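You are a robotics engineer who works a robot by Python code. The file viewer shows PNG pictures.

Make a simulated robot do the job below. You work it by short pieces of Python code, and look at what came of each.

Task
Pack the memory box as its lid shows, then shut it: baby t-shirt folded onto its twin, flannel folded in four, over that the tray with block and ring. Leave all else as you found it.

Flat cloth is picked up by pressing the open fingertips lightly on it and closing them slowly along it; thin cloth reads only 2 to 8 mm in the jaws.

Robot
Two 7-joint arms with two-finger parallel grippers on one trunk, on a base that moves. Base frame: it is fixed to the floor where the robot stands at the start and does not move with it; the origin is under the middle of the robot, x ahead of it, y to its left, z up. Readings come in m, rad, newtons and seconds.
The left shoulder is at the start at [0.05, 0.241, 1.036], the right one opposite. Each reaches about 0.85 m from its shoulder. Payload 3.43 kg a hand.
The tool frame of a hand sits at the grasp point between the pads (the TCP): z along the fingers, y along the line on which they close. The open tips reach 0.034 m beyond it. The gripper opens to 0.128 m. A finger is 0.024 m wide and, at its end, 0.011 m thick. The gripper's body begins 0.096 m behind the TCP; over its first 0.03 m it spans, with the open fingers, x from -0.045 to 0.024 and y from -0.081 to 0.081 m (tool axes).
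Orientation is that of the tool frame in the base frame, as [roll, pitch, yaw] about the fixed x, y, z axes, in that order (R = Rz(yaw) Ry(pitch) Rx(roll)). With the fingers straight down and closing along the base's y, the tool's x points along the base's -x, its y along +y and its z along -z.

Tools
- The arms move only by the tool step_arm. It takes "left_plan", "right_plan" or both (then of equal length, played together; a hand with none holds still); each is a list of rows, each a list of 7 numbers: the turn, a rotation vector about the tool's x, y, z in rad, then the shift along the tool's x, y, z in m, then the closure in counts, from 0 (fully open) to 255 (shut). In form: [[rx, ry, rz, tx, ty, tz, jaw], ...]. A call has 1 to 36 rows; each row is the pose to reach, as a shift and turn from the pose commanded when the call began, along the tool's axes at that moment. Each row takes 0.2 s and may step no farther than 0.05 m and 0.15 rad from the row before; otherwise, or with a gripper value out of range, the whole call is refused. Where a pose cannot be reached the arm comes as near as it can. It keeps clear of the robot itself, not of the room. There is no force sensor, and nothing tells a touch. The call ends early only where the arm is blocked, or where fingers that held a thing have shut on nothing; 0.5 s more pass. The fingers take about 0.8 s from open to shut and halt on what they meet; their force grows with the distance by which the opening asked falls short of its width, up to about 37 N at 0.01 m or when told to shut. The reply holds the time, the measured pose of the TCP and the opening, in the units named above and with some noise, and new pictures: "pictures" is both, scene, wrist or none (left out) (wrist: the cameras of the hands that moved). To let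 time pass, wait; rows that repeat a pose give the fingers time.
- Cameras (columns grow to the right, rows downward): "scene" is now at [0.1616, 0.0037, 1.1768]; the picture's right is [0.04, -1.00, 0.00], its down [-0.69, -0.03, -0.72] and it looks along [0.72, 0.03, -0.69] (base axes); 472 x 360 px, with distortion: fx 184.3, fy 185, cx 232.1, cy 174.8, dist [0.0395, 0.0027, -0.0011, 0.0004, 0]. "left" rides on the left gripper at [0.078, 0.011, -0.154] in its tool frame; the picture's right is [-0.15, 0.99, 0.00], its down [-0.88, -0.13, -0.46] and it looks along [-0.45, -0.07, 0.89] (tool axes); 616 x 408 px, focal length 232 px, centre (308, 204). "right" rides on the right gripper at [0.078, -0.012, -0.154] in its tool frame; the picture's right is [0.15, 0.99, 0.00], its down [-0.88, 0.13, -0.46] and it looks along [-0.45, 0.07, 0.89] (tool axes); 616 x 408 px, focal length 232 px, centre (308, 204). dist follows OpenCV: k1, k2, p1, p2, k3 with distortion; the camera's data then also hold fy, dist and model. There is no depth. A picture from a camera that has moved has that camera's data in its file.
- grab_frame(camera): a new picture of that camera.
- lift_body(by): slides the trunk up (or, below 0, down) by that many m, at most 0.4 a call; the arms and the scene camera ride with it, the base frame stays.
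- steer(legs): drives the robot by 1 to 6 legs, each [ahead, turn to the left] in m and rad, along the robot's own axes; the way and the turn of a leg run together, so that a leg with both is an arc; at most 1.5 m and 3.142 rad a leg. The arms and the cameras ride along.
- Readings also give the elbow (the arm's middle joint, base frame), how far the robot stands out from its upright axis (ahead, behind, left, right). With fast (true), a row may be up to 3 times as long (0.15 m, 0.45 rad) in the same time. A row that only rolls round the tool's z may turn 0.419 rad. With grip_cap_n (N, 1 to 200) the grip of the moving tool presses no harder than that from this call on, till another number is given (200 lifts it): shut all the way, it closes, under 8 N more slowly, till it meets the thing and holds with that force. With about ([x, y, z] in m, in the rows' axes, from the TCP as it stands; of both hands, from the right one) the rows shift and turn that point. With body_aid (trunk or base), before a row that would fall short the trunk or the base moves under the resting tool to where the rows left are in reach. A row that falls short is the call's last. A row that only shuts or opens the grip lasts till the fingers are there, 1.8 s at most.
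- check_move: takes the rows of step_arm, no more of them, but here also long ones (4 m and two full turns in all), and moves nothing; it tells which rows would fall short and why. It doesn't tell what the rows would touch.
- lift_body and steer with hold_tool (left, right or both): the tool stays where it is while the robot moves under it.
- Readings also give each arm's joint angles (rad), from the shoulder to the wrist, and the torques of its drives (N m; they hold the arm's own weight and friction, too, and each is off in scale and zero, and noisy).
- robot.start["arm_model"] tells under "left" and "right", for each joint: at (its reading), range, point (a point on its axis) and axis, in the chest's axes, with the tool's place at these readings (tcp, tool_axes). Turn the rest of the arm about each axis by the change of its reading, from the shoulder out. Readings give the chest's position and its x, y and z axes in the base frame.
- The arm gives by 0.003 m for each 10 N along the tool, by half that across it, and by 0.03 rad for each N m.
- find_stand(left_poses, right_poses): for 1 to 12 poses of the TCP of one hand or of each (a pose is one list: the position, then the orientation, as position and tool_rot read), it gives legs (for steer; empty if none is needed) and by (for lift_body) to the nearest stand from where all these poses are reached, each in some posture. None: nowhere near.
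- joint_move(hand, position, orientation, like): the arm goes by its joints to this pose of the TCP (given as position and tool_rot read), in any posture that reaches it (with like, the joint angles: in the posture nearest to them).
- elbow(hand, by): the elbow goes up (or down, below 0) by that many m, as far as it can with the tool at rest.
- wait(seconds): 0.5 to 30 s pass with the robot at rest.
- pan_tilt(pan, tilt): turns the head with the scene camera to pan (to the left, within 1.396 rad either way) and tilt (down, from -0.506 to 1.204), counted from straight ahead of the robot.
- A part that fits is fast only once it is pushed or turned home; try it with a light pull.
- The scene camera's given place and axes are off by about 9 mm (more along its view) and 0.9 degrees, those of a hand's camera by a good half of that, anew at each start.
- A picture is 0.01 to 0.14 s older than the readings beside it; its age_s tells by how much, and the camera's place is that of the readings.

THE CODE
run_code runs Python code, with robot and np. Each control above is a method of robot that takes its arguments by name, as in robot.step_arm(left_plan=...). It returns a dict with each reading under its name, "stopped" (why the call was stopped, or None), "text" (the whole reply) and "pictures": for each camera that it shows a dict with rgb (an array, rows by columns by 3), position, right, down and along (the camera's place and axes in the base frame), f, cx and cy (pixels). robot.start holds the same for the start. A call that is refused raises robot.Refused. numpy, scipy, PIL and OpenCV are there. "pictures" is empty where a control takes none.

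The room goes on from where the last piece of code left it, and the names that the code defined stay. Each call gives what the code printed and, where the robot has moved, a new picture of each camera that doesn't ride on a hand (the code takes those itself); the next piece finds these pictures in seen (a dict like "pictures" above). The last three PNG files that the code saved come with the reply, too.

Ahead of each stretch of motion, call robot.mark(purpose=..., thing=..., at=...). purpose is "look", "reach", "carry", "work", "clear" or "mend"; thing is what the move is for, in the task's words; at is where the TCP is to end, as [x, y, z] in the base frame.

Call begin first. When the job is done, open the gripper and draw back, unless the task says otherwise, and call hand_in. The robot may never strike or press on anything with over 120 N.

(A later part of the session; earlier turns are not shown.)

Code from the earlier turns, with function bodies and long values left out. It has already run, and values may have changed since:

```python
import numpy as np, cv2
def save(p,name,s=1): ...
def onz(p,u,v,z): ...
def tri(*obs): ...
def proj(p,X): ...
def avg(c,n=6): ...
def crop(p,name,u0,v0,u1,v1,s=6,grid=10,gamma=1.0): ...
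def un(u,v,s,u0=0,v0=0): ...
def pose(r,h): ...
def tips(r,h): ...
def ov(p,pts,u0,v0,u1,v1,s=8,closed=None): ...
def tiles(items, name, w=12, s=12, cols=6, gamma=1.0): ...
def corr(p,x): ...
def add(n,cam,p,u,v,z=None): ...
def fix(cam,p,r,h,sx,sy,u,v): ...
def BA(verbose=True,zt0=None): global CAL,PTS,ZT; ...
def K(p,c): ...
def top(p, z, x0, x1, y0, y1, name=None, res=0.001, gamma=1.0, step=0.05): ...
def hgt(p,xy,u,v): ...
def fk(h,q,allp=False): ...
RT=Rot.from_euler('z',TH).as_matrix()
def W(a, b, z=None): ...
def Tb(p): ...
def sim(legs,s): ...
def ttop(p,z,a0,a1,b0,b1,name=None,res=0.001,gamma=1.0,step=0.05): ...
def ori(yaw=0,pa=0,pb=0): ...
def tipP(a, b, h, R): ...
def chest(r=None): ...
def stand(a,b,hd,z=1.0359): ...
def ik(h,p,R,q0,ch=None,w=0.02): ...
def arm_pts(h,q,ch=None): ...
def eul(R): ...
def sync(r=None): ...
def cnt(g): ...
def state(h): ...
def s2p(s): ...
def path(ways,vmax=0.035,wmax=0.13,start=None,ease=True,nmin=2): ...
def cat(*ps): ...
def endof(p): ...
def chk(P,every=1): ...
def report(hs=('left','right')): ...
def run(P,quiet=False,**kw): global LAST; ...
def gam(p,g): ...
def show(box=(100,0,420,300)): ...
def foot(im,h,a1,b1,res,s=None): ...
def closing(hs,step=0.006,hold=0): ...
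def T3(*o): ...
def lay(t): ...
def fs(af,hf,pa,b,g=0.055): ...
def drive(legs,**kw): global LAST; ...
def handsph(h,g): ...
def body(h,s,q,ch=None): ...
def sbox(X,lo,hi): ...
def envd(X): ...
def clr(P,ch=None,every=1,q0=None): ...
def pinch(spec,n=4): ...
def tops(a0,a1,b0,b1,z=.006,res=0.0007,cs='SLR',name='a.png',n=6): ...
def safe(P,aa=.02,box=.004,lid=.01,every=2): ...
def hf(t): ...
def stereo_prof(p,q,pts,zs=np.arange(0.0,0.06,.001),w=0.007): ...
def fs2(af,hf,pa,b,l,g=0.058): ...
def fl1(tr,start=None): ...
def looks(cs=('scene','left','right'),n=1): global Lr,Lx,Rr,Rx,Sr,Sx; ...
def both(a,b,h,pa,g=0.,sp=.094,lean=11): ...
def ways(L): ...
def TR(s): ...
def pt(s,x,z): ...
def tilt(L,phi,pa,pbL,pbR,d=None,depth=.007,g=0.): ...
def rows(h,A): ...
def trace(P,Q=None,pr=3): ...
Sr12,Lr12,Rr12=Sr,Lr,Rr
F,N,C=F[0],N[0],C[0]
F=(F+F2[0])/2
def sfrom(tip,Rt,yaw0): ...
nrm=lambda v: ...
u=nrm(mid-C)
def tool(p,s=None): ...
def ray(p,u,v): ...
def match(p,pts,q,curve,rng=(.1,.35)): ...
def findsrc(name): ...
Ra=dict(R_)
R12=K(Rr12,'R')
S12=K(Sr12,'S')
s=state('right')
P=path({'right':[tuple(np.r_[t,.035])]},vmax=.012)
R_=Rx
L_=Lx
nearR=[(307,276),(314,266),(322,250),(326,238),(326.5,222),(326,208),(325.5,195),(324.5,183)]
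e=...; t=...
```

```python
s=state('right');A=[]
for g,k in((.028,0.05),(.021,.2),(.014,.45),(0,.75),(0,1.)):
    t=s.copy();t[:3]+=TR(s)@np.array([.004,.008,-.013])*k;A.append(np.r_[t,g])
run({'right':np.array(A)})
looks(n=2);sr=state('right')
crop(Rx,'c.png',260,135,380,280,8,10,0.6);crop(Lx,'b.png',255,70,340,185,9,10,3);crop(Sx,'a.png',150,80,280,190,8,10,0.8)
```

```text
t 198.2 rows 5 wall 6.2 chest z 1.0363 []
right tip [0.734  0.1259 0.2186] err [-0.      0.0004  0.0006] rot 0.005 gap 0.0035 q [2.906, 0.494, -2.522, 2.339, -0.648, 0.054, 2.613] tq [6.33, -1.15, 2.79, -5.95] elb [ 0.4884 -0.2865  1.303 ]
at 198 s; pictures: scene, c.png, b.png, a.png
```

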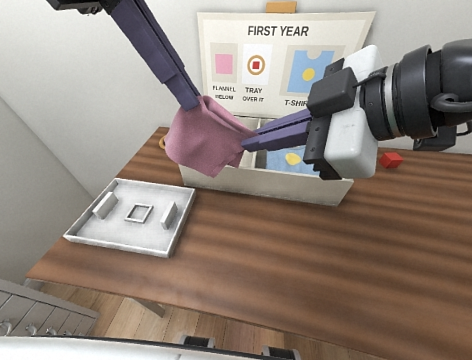

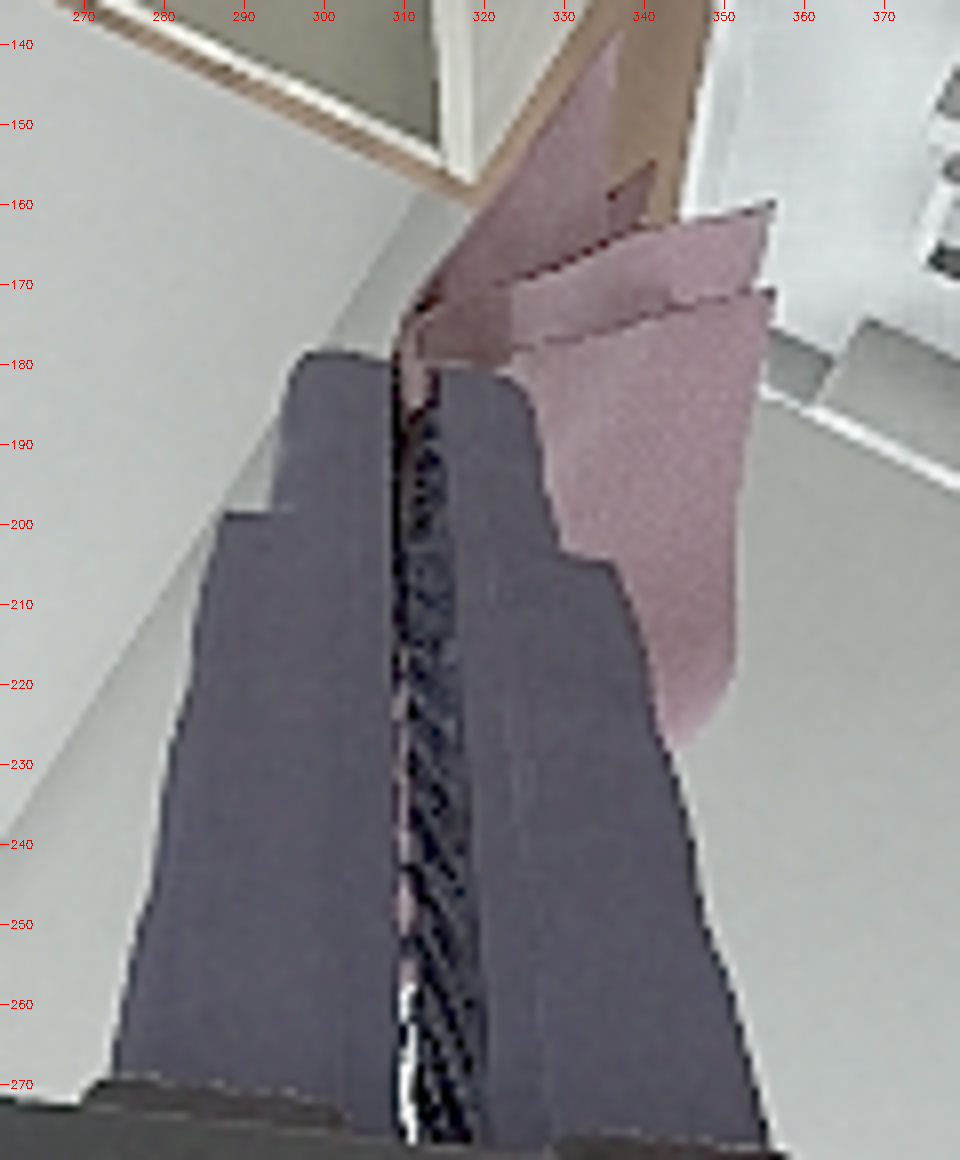

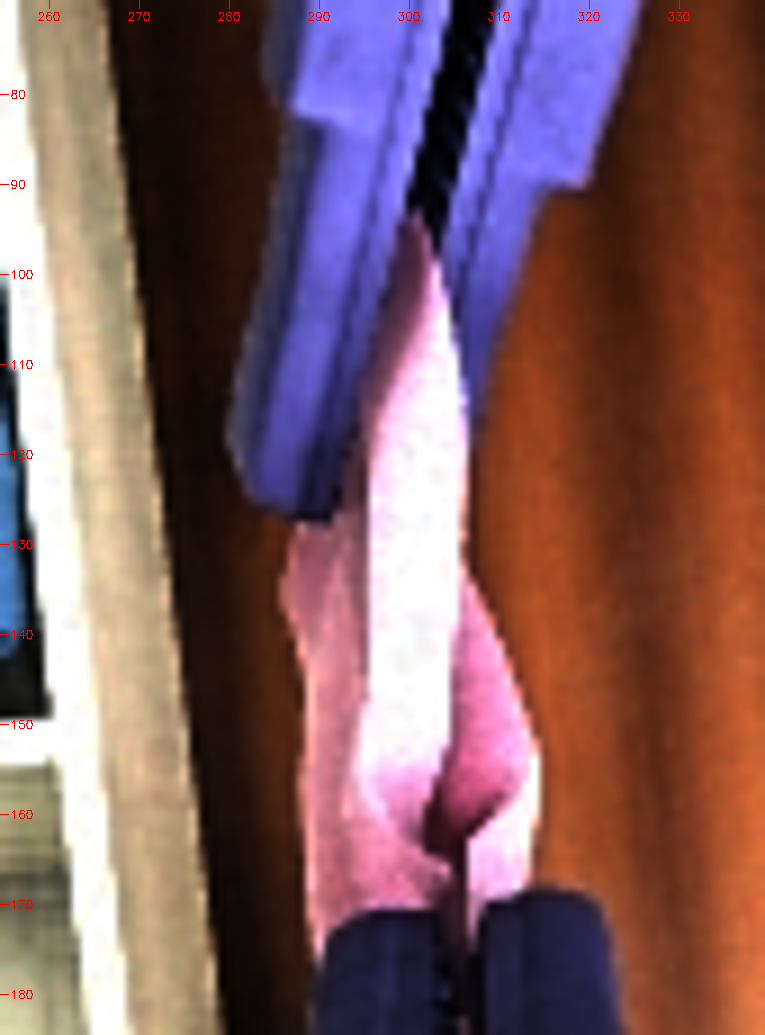

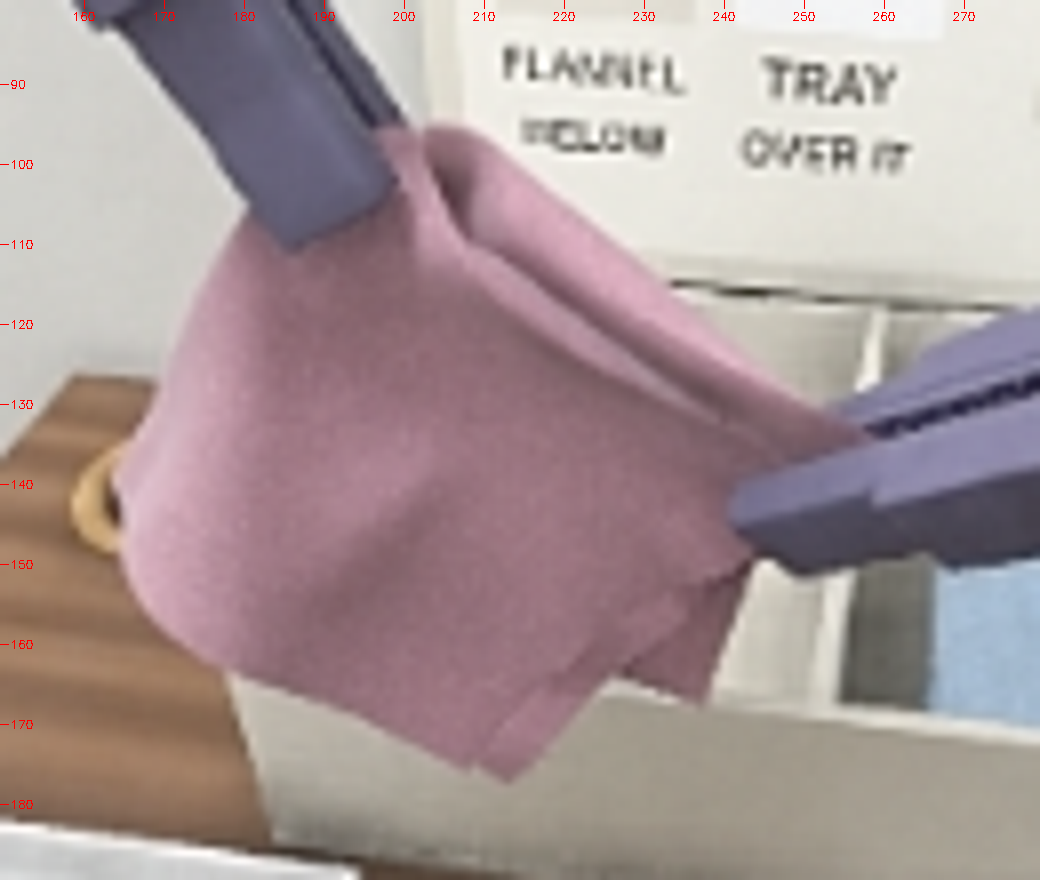

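```python
sl=state('left');sr=state('right');Cl=TR(sl).T@(C-sl[:3]);fp=pt(sr,0,-.025);dN=np.linalg.norm(fp-C);print(Cl,fp,dN,np.degrees(np.arcsin((fp-C)[2]/dN)))
def pair(a,b,h,pa,el=0,pbL=-28,pbR=4,paR=None,d=None,g=0.,yr=-270):
    l=np.r_[a,b,h,90,pa,pbL,g];r=np.r_[0,0,0,yr,pa if paR is None else paR,pbR,g]
    c=l[:3]+TR(l)@Cl+(d or dN)*np.array([0,-np.cos(np.radians(el)),-np.sin(np.radians(el))])
    r[:3]=c-pt(r,0,-.025)
    return {'left':tuple(l),'right':tuple(r)}
Ls=[pair(.728,.208,.28,4,27,-30,36,21),pair(.745,.215,.272,11,12,-30,18,16),pair(.765,.222,.265,16,0,-30,5,16)]
P=path(ways(Ls),vmax=.025,wmax=.12);trace(P,pr=2)
for x in Ls: print(np.array(x['left']),np.array(x['right']))
if safe(P,aa=.015):
    robot.mark(purpose='carry',thing='flannel',at=[float(x) for x in s2p(P['right'][-1])[0]])
    run(P)
    looks(n=2)
    crop(Sx,'a.png',160,70,300,190,8,10,0.8);crop(Lx,'b.png',220,40,400,240,5,10,2);crop(Rx,'c.png',220,100,420,300,5,10,0.8)
```

```text
[ 0.0177 -0.0014 -0.0036] [0.7242 0.1078 0.2326] 0.10559707988836732 -37.55514353840582
0 {'left': ([2.44, 0.74, -1.91, 1.64, 2.57, -1.42, 2.36], np.float64(0.0)), 'right': ([2.9, 0.5, -2.5, 2.31, -0.64, 0.14, 2.62], np.float64(0.0))}
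2 {'left': ([2.45, 0.77, -1.92, 1.68, 2.52, -1.37, 2.36], np.float64(0.0)), 'right': ([2.88, 0.47, -2.39, 2.15, -0.57, 0.47, 2.62], np.float64(0.0))}
4 {'left': ([2.46, 0.8, -1.93, 1.74, 2.46, -1.3, 2.37], np.float64(0.0)), 'right': ([2.84, 0.36, -2.32, 1.93, -0.51, 0.78, 2.59], np.float64(0.0))}
6 {'left': ([2.47, 0.84, -1.95, 1.78, 2.4, -1.23, 2.37], np.float64(0.0)), 'right': ([2.82, 0.18, -2.3, 1.72, -0.49, 1.02, 2.58], np.float64(0.0))}
8 {'left': ([2.46, 0.85, -1.96, 1.8, 2.35, -1.18, 2.36], np.float64(0.0001)), 'right': ([2.79, 0.07, -2.3, 1.57, -0.5, 1.16, 2.56], np.float64(0.0))}
[  0.728   0.208   0.28   90.      4.    -30.      0.   ] [   0.7372    0.1147    0.2254 -270.       21.       36.        0.    ]
[  0.745   0.215   0.272  90.     11.    -30.      0.   ] [   0.7516    0.1058    0.2393 -270.       16.       18.        0.    ]
[  0.765   0.222   0.265  90.     16.    -30.      0.   ] [   0.771     0.1051    0.2531 -270.       16.        5.        0.    ]
min arm-arm 0.088@8 box 0.133@0 lid 0.281@8 wall 0.289@8 ikerr 0.0000@8
every row is in reach
t 200.7 rows 9 wall 7.3 chest z 1.0367 []
left tip [0.7637 0.2186 0.266 ] err [-0.0013 -0.0029  0.0007] rot 0.016 gap 0.0028 q [2.456, 0.86, -1.946, 1.81, 2.351, -1.171, 2.365] tq [9.63, -1.2, 4.01, -4.78] elb [0.4792 0.5574 1.199 ]
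right tip [0.7694 0.1097 0.2542] err [-0.0015  0.0042  0.0011] rot 0.015 gap 0.0035 q [2.705, 0.141, -2.175, 1.566, -0.635, 1.218, 2.662] tq [9.46, 3.82, -0.34, -5.27] elb [ 0.5396 -0.1734  1.312 ]
at 201 s; pictures: scene, a.png, b.png, c.png
```

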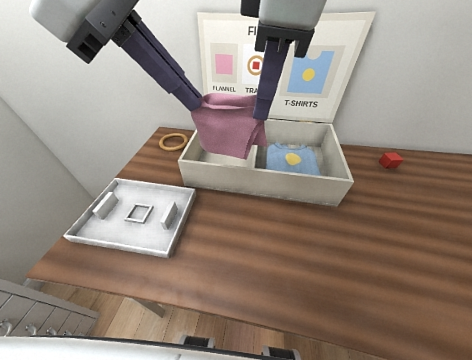

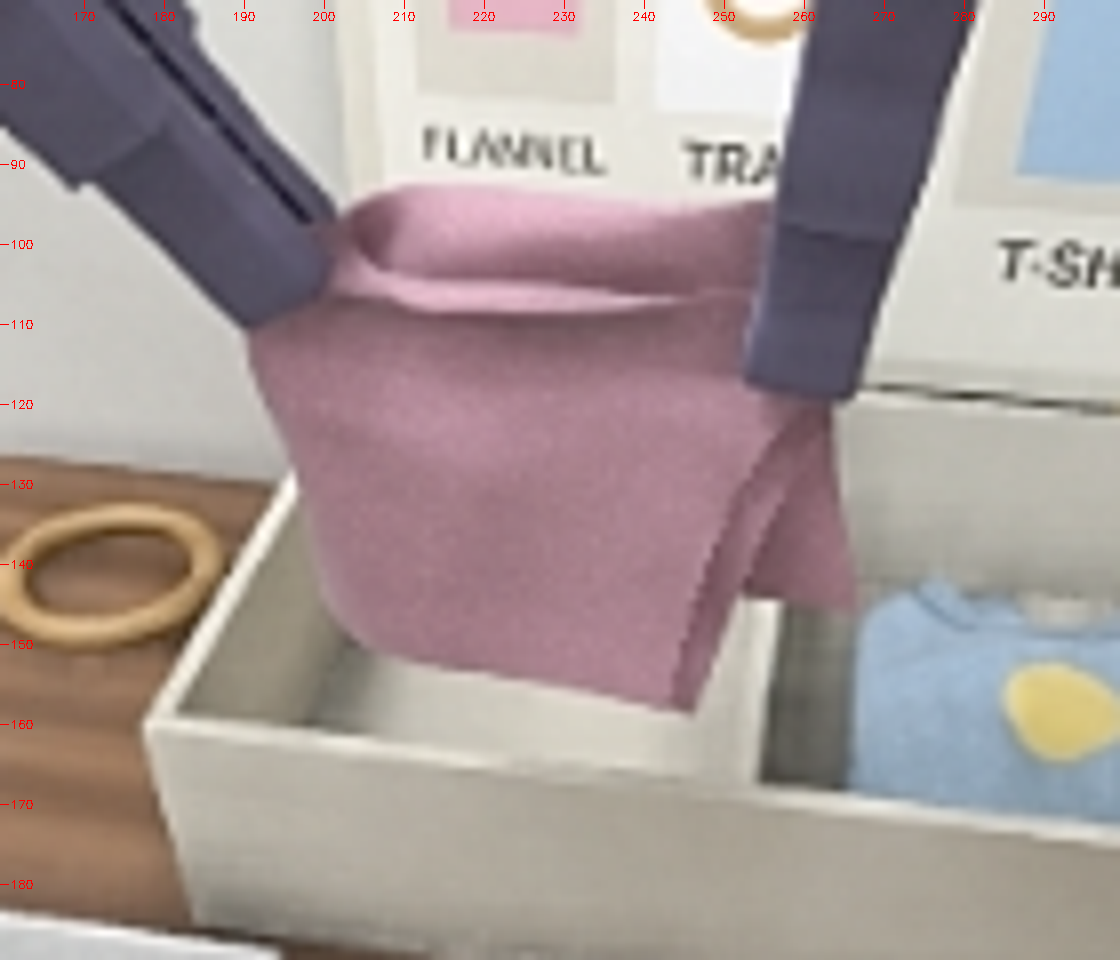

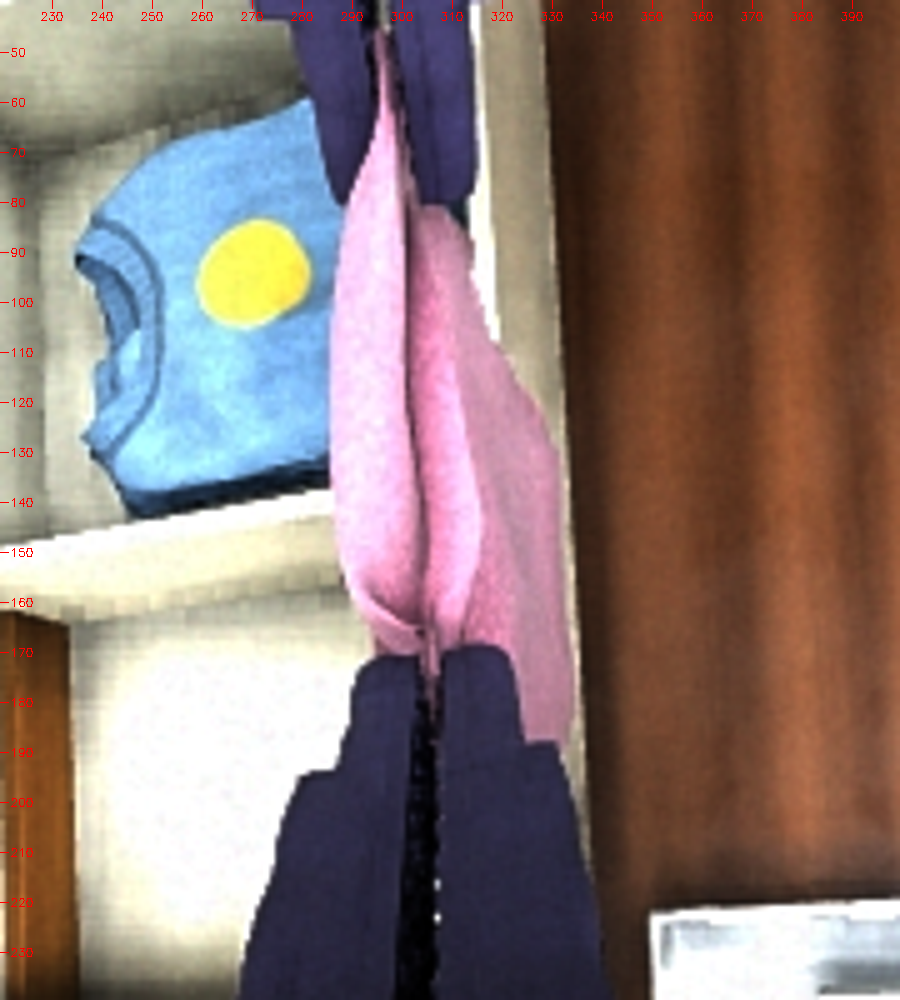

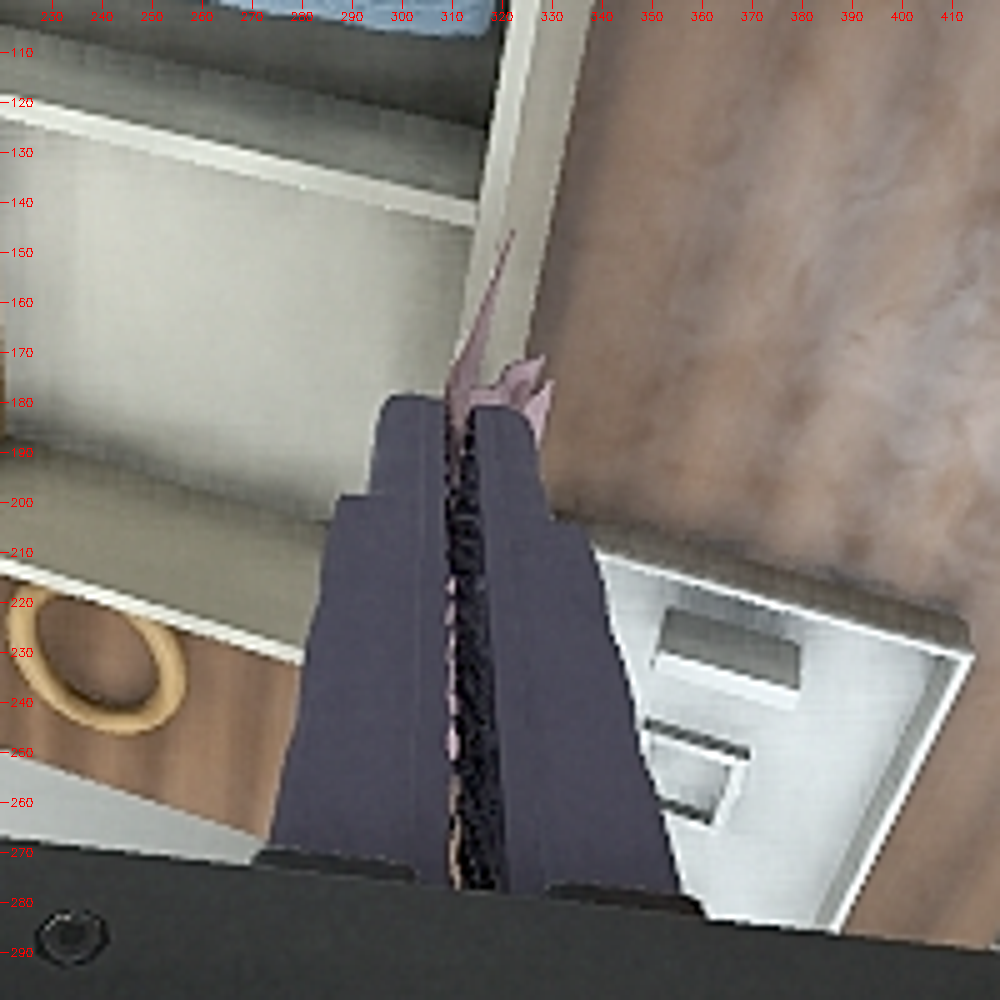

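```python
s=state('right');s[1]+=.013;s[5]=12
run(path({'right':[tuple(np.r_[s,0.])]},vmax=.015))
looks(n=2);sr=state('right');sl=state('left')
crop(Sx,'a.png',180,80,280,170,11,10,0.7);crop(Lx,'b.png',260,40,350,210,6,10,2);crop(Rx,'c.png',290,130,350,210,13,10,0.7)
```

```text
t 203.6 rows 3 wall 6.8 chest z 1.0367 []
right tip [0.7712 0.1183 0.2535] err [0.0001 0.0002 0.0003] rot 0.002 gap 0.0035 q [2.698, 0.209, -2.168, 1.628, -0.639, 1.115, 2.674] tq [9.31, 1.85, 2.69, -6.39] elb [ 0.5417 -0.1932  1.309 ]
at 204 s; pictures: scene, a.png, b.png, c.png
```

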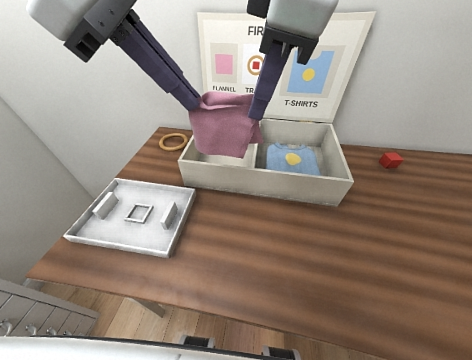

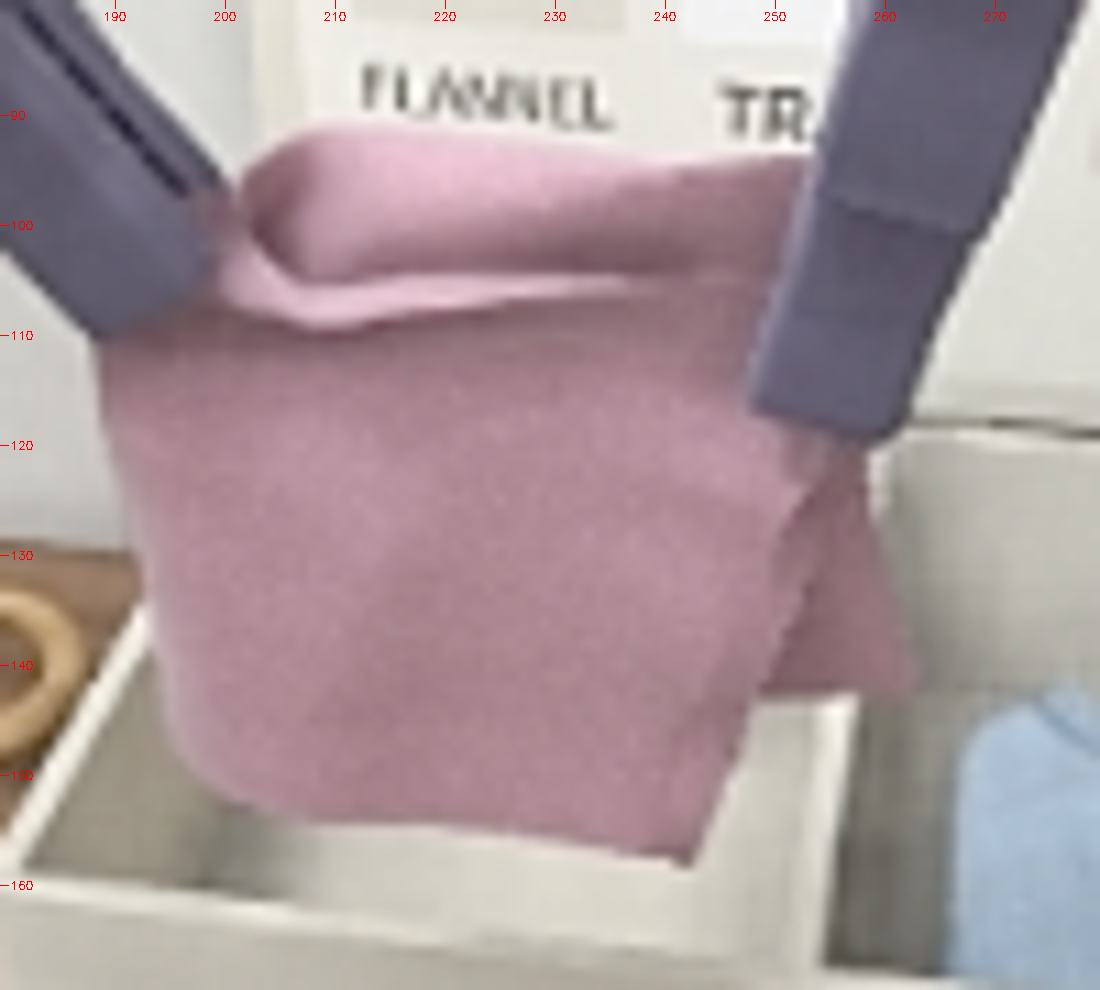

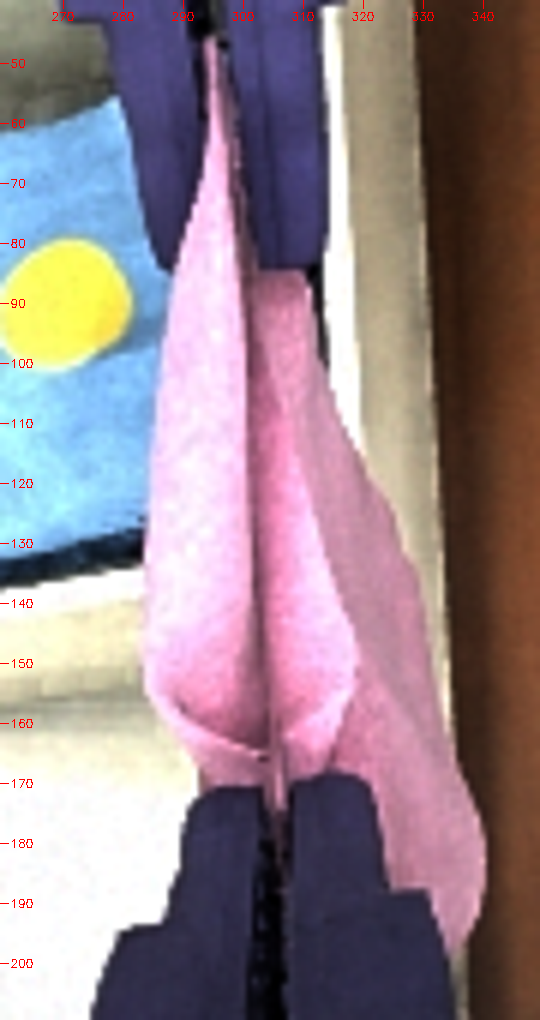

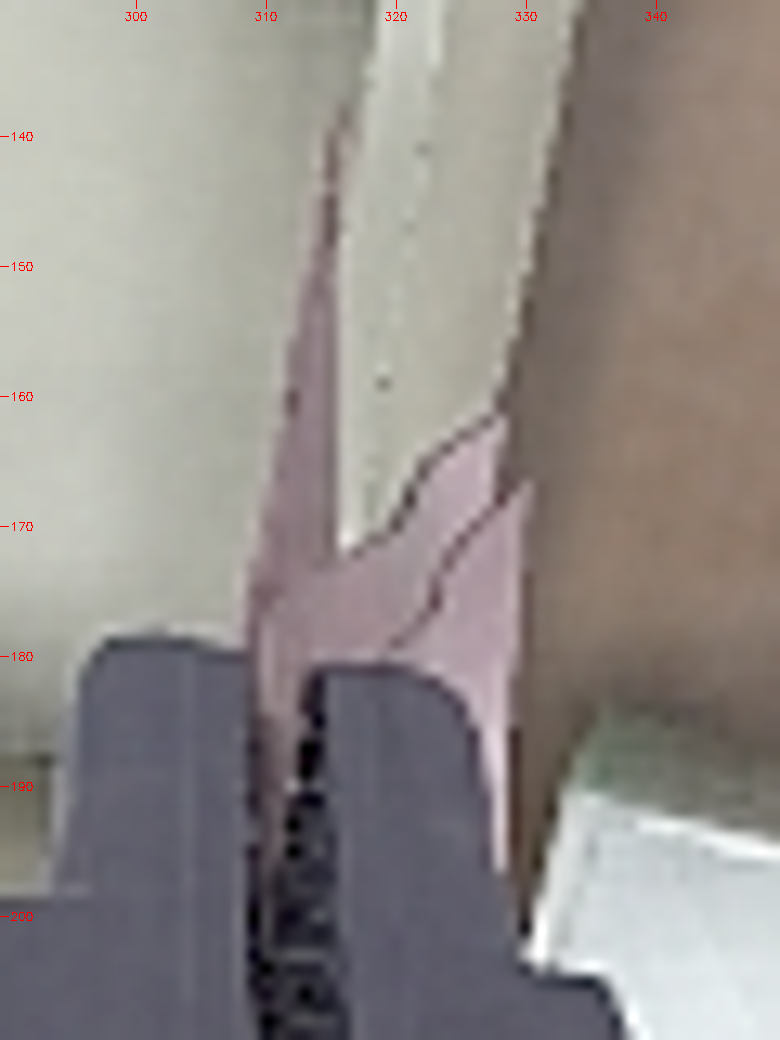

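```python
Sr13,Lr13,Rr13=Sr,Lr,Rr
for nm,o in dict(On=((Sx,241.5,157.5),(Rx,330.5,166.5)),In=((Sx,242.5,158.5),(Rx,328.5,161.5)),If=((Sx,263.5,142.5),(Rx,316,138.5)),M=((Sx,198,151),(Lx,340.5,182)),ft=((Sx,253,93.5),(Lx,294.5,46))).items():
    t,e=T3(*o);print(nm,t,e,tool(t))
for h in(.15,.16,.17,.18): X=onz(Rx,312,160,ZT+h);print(h,Tb(X),proj(Sx,X[None]))
print(sl,sr)
```

```text
On [0.768  0.1392 0.1569] [0.0027 0.0027] [-0.001   0.0299  0.094 ]
In [0.773  0.1371 0.1499] [0.0022 0.0022] [0.0026 0.0269 0.1015]
If [0.7861 0.0969 0.1859] [0.0012 0.0012] [0.035  0.0033 0.063 ]
M [0.7506 0.2168 0.178 ] [0.0069 0.0069] [-0.0818  0.0431  0.0853]
ft [0.76   0.1213 0.2917] [0.0023 0.0023] [-0.0114  0.0002 -0.0386]
0.15 [0.7959 0.1433 0.9284] [[240.4223 150.9011]]
0.16 [0.7936 0.138  0.9384] [[242.8155 148.1431]]
0.17 [0.7913 0.1327 0.9484] [[245.3248 145.2506]]
0.18 [0.7889 0.1274 0.9584] [[247.9592 142.2134]]
[  0.765   0.222   0.265  90.     16.    -30.   ] [   0.771     0.1181    0.2531 -270.       16.       12.    ]
at 204 s; pictures: none, as the robot has not moved
```

```python
def pr(a,b,h,pa,pbL=-21,pbR=9,sp=.102,dh=0.,g=0.):
    return {'left':(a,b,h+dh,90,pa,pbL,g),'right':(a+.002,b-sp,h,-270,pa,pbR,g)}
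Pc=path(ways([pr(.86,.24,.25,24,-26,10,dh=.007),pr(.96,.25,.215,33,-23,9,dh=.003),pr(1.0,.25,.15,36),pr(1.0,.25,.122,36)]),vmax=.03)
Pl=path(ways([pr(.985,.25,.10,35),pr(.955,.25,.072,32),pr(.92,.25,.042,28),pr(.885,.25,.019,23,-20)]),start=endof(Pc),vmax=.02)
Q=trace(Pc);trace(Pl,Q);print(len(Pc['left']),len(Pl['left']));print(clr(cat(Pc,Pl),every=2));chk(cat(Pc,Pl))
```

```text
0 {'left': ([2.45, 0.84, -1.95, 1.78, 2.33, -1.18, 2.35], np.float64(0.0002)), 'right': ([2.69, 0.19, -2.18, 1.6, -0.65, 1.11, 2.67], np.float64(0.0002))}
3 {'left': ([2.37, 0.74, -1.98, 1.61, 2.23, -1.11, 2.26], np.float64(0.0)), 'right': ([2.59, 0.08, -2.23, 1.41, -0.74, 1.07, 2.62], np.float64(0.0))}
6 {'left': ([2.26, 0.65, -2.02, 1.46, 2.13, -0.97, 2.18], np.float64(0.0)), 'right': ([2.46, -0.02, -2.31, 1.24, -0.84, 0.97, 2.59], np.float64(0.0))}
9 {'left': ([2.13, 0.56, -2.07, 1.36, 2.03, -0.79, 2.17], np.float64(0.0)), 'right': ([2.32, -0.08, -2.41, 1.15, -0.93, 0.81, 2.62], np.float64(0.0))}
12 {'left': ([2.05, 0.55, -2.13, 1.39, 1.95, -0.65, 2.21], np.float64(0.0)), 'right': ([2.25, -0.12, -2.49, 1.2, -1.0, 0.67, 2.71], np.float64(0.0))}
0 {'left': ([2.05, 0.56, -2.14, 1.41, 1.94, -0.64, 2.22], np.float64(0.0002)), 'right': ([2.25, -0.12, -2.5, 1.22, -1.0, 0.65, 2.73], np.float64(0.0002))}
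3 {'left': ([2.06, 0.6, -2.21, 1.55, 1.89, -0.59, 2.31], np.float64(0.0)), 'right': ([2.27, -0.14, -2.53, 1.36, -1.02, 0.58, 2.83], np.float64(0.0))}
6 {'left': ([2.06, 0.64, -2.26, 1.67, 1.86, -0.58, 2.36], np.float64(0.0)), 'right': ([2.28, -0.14, -2.53, 1.47, -1.01, 0.55, 2.89], np.float64(0.0))}
9 {'left': ([2.07, 0.66, -2.28, 1.73, 1.87, -0.62, 2.38], np.float64(0.0)), 'right': ([2.27, -0.13, -2.51, 1.53, -0.98, 0.56, 2.88], np.float64(0.0001))}
13 10
min arm-arm 0.050@12 box 0.007@22 lid 0.044@12 wall 0.090@12 ikerr 0.0002@0
[[ 0.      0.0849  0.1552  0.2728  0.2804  0.0002]
 [ 2.      0.0828  0.152   0.2333  0.2453  0.    ]
 [ 4.      0.0722  0.1484  0.1812  0.205   0.0001]
 [ 6.      0.0638  0.133   0.1281  0.1588  0.0001]
 [ 8.      0.056   0.1036  0.0802  0.1148  0.0001]
 [10.      0.0504  0.0596  0.049   0.0901  0.0001]
 [12.      0.0503  0.0328  0.044   0.0898  0.    ]
 [14.      0.0506  0.0236  0.0533  0.1019  0.    ]
 [16.      0.0514  0.017   0.0789  0.128   0.    ]
 [18.      0.0523  0.0132  0.1112  0.1554  0.    ]
 [20.      0.0525  0.0096  0.141   0.1804  0.    ]
 [22.      0.0508  0.007   0.1507  0.1916  0.    ]]
every row is in reach
at 204 s; pictures: scene
```

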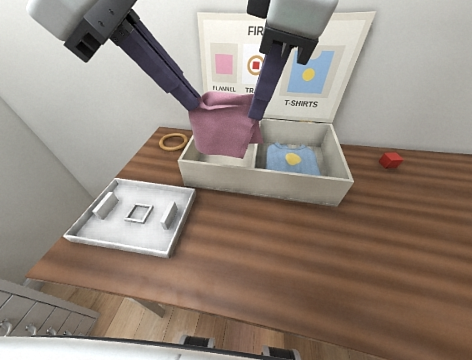

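```python
robot.mark(purpose='carry',thing='flannel',at=[float(x) for x in s2p(Pl['left'][-1])[0]])
run(Pc)
looks(n=1)
crop(Sx,'a.png',170,80,290,190,9,10,0.7);crop(Lx,'b.png',200,30,460,260,5,10,2);crop(Rx,'c.png',200,100,460,300,5,10,0.7)
```

```text
t 207.6 rows 13 wall 18.3 chest z 1.0364 []
left tip [0.9997 0.25   0.1226] err [-0.0003 -0.0001  0.0006] rot 0.004 gap 0.0028 q [2.044, 0.555, -2.122, 1.395, 1.937, -0.656, 2.22] tq [14.22, -0.47, 5.45, -2.98] elb [0.5899 0.4918 1.151 ]
right tip [1.0019 0.1491 0.1225] err [-0.0001  0.0011  0.0005] rot 0.003 gap 0.0035 q [2.189, -0.051, -2.356, 1.194, -1.185, 0.756, 2.772] tq [16.43, 3.12, 2.78, -6.33] elb [ 0.653  -0.1059  1.204 ]
at 208 s; pictures: scene, a.png, b.png, c.png
```

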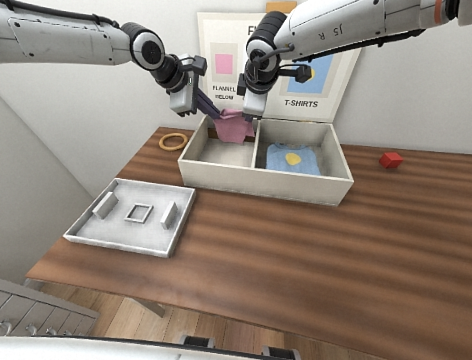

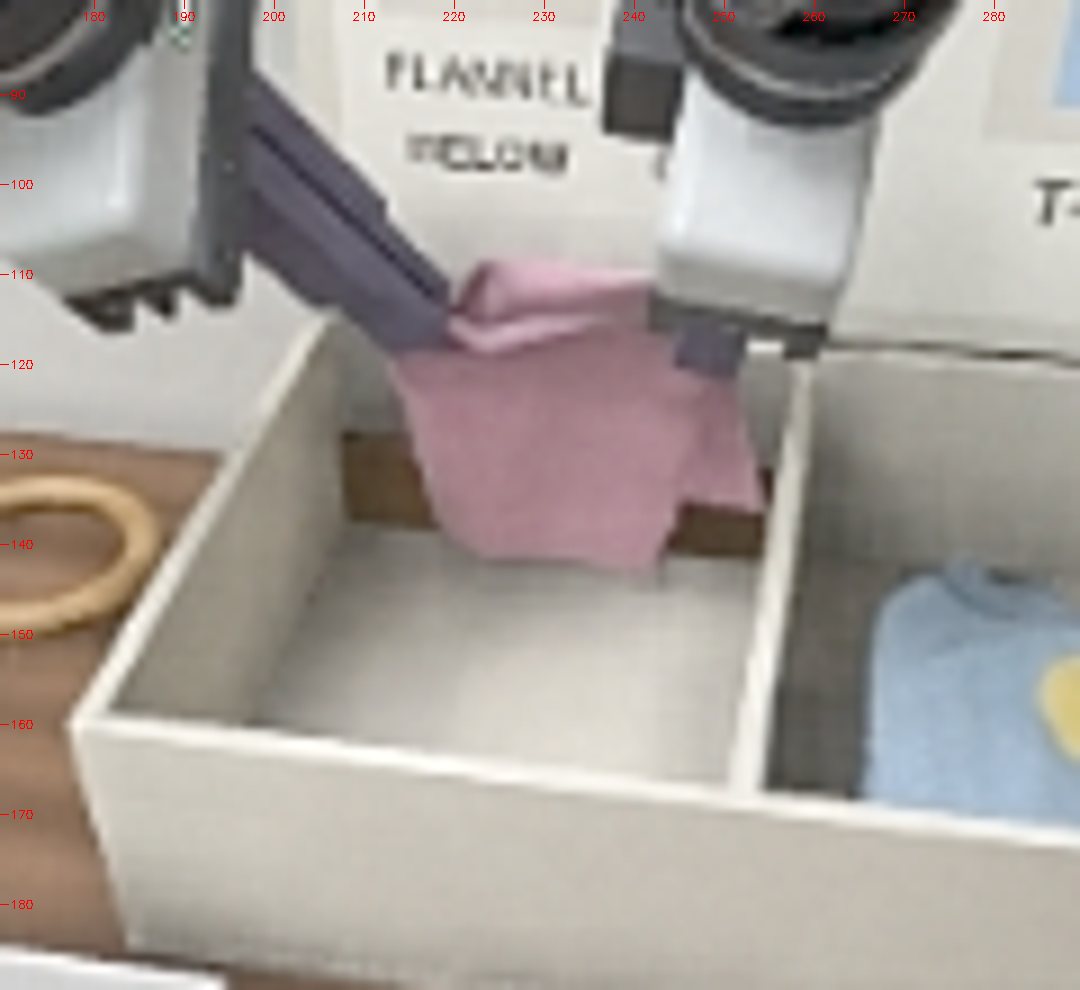

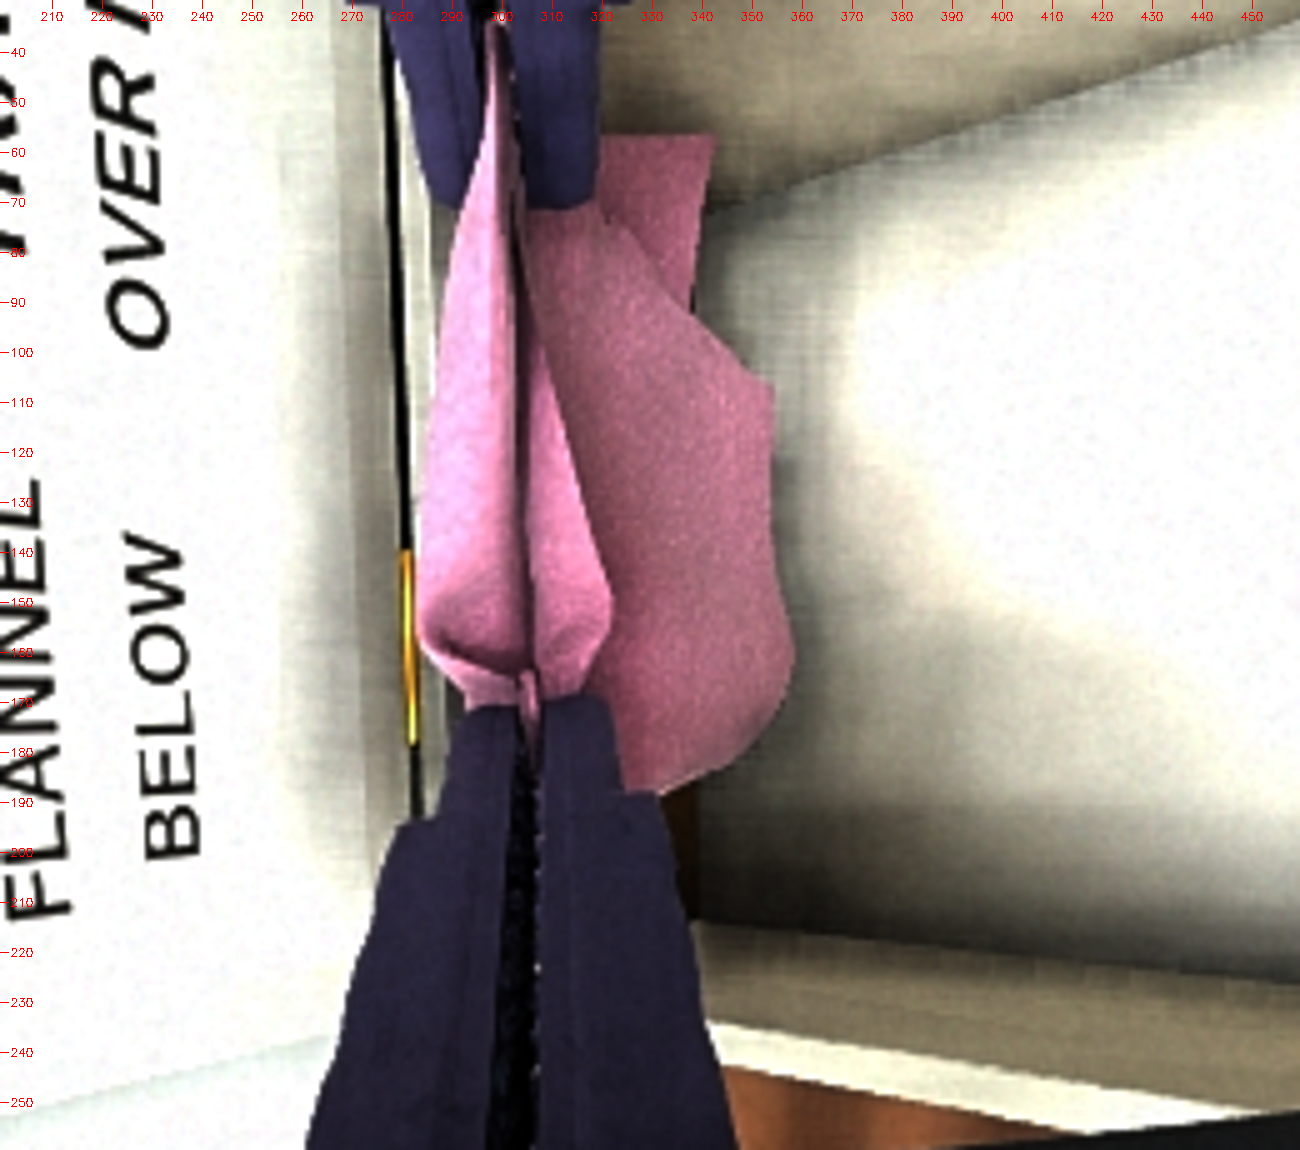

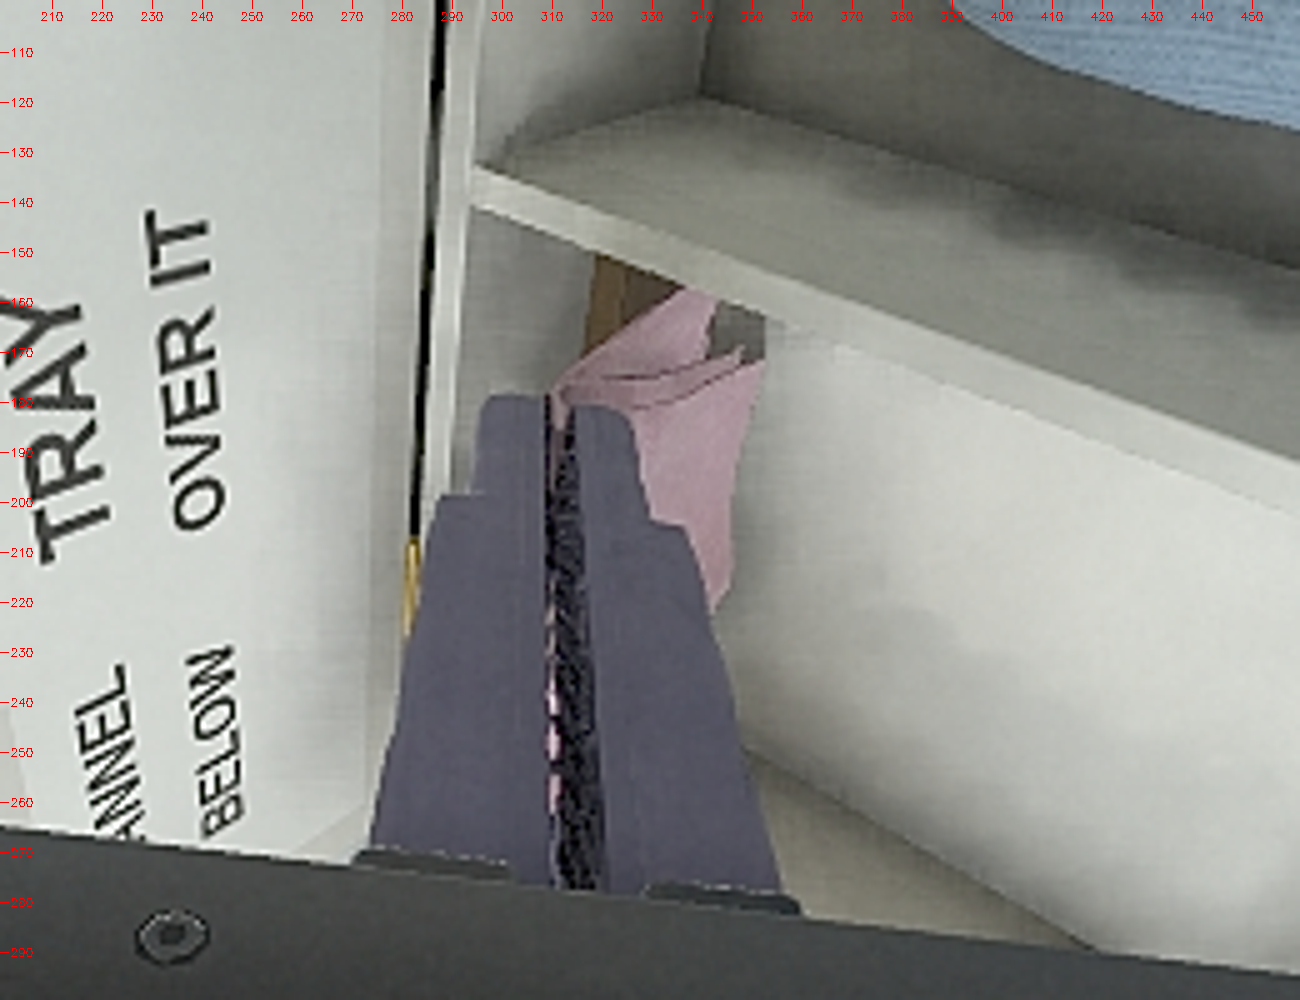

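```python
Pl=path(ways([pr(.988,.25,.104,35,sp=.1),pr(.958,.25,.074,32,sp=.099),pr(.922,.25,.044,28,sp=.099),pr(.885,.25,.021,24,-20,sp=.099)]),vmax=.018)
if safe(Pl,box=.003): run(Pl)
looks(n=1)
crop(Sx,'a.png',170,100,290,190,9,10,0.7);crop(Lx,'b.png',120,20,400,260,5,10,2);crop(Rx,'c.png',150,100,410,300,5,10,0.7)
```

```text
min arm-arm 0.048@10 box 0.008@10 lid 0.046@0 wall 0.093@0 ikerr 0.0002@10
every row is in reach
t 213.0 rows 11 wall 15.3 chest z 1.0369 []
left tip [0.8854 0.2501 0.0232] err [0.0002 0.0001 0.0021] rot 0.006 gap 0.003 q [1.997, 0.716, -2.168, 1.754, 1.747, -0.681, 2.442] tq [10.78, -1.41, 4.94, -1.29] elb [0.5664 0.5325 1.128 ]
right tip [0.8868 0.1512 0.0218] err [-0.      0.0001  0.0008] rot 0.006 gap 0.0035 q [2.204, -0.049, -2.389, 1.538, -1.199, 0.658, 3.002] tq [13.58, 1.86, 3.01, -4.81] elb [ 0.6502 -0.1072  1.208 ]
at 213 s; pictures: scene, a.png, b.png, c.png
```

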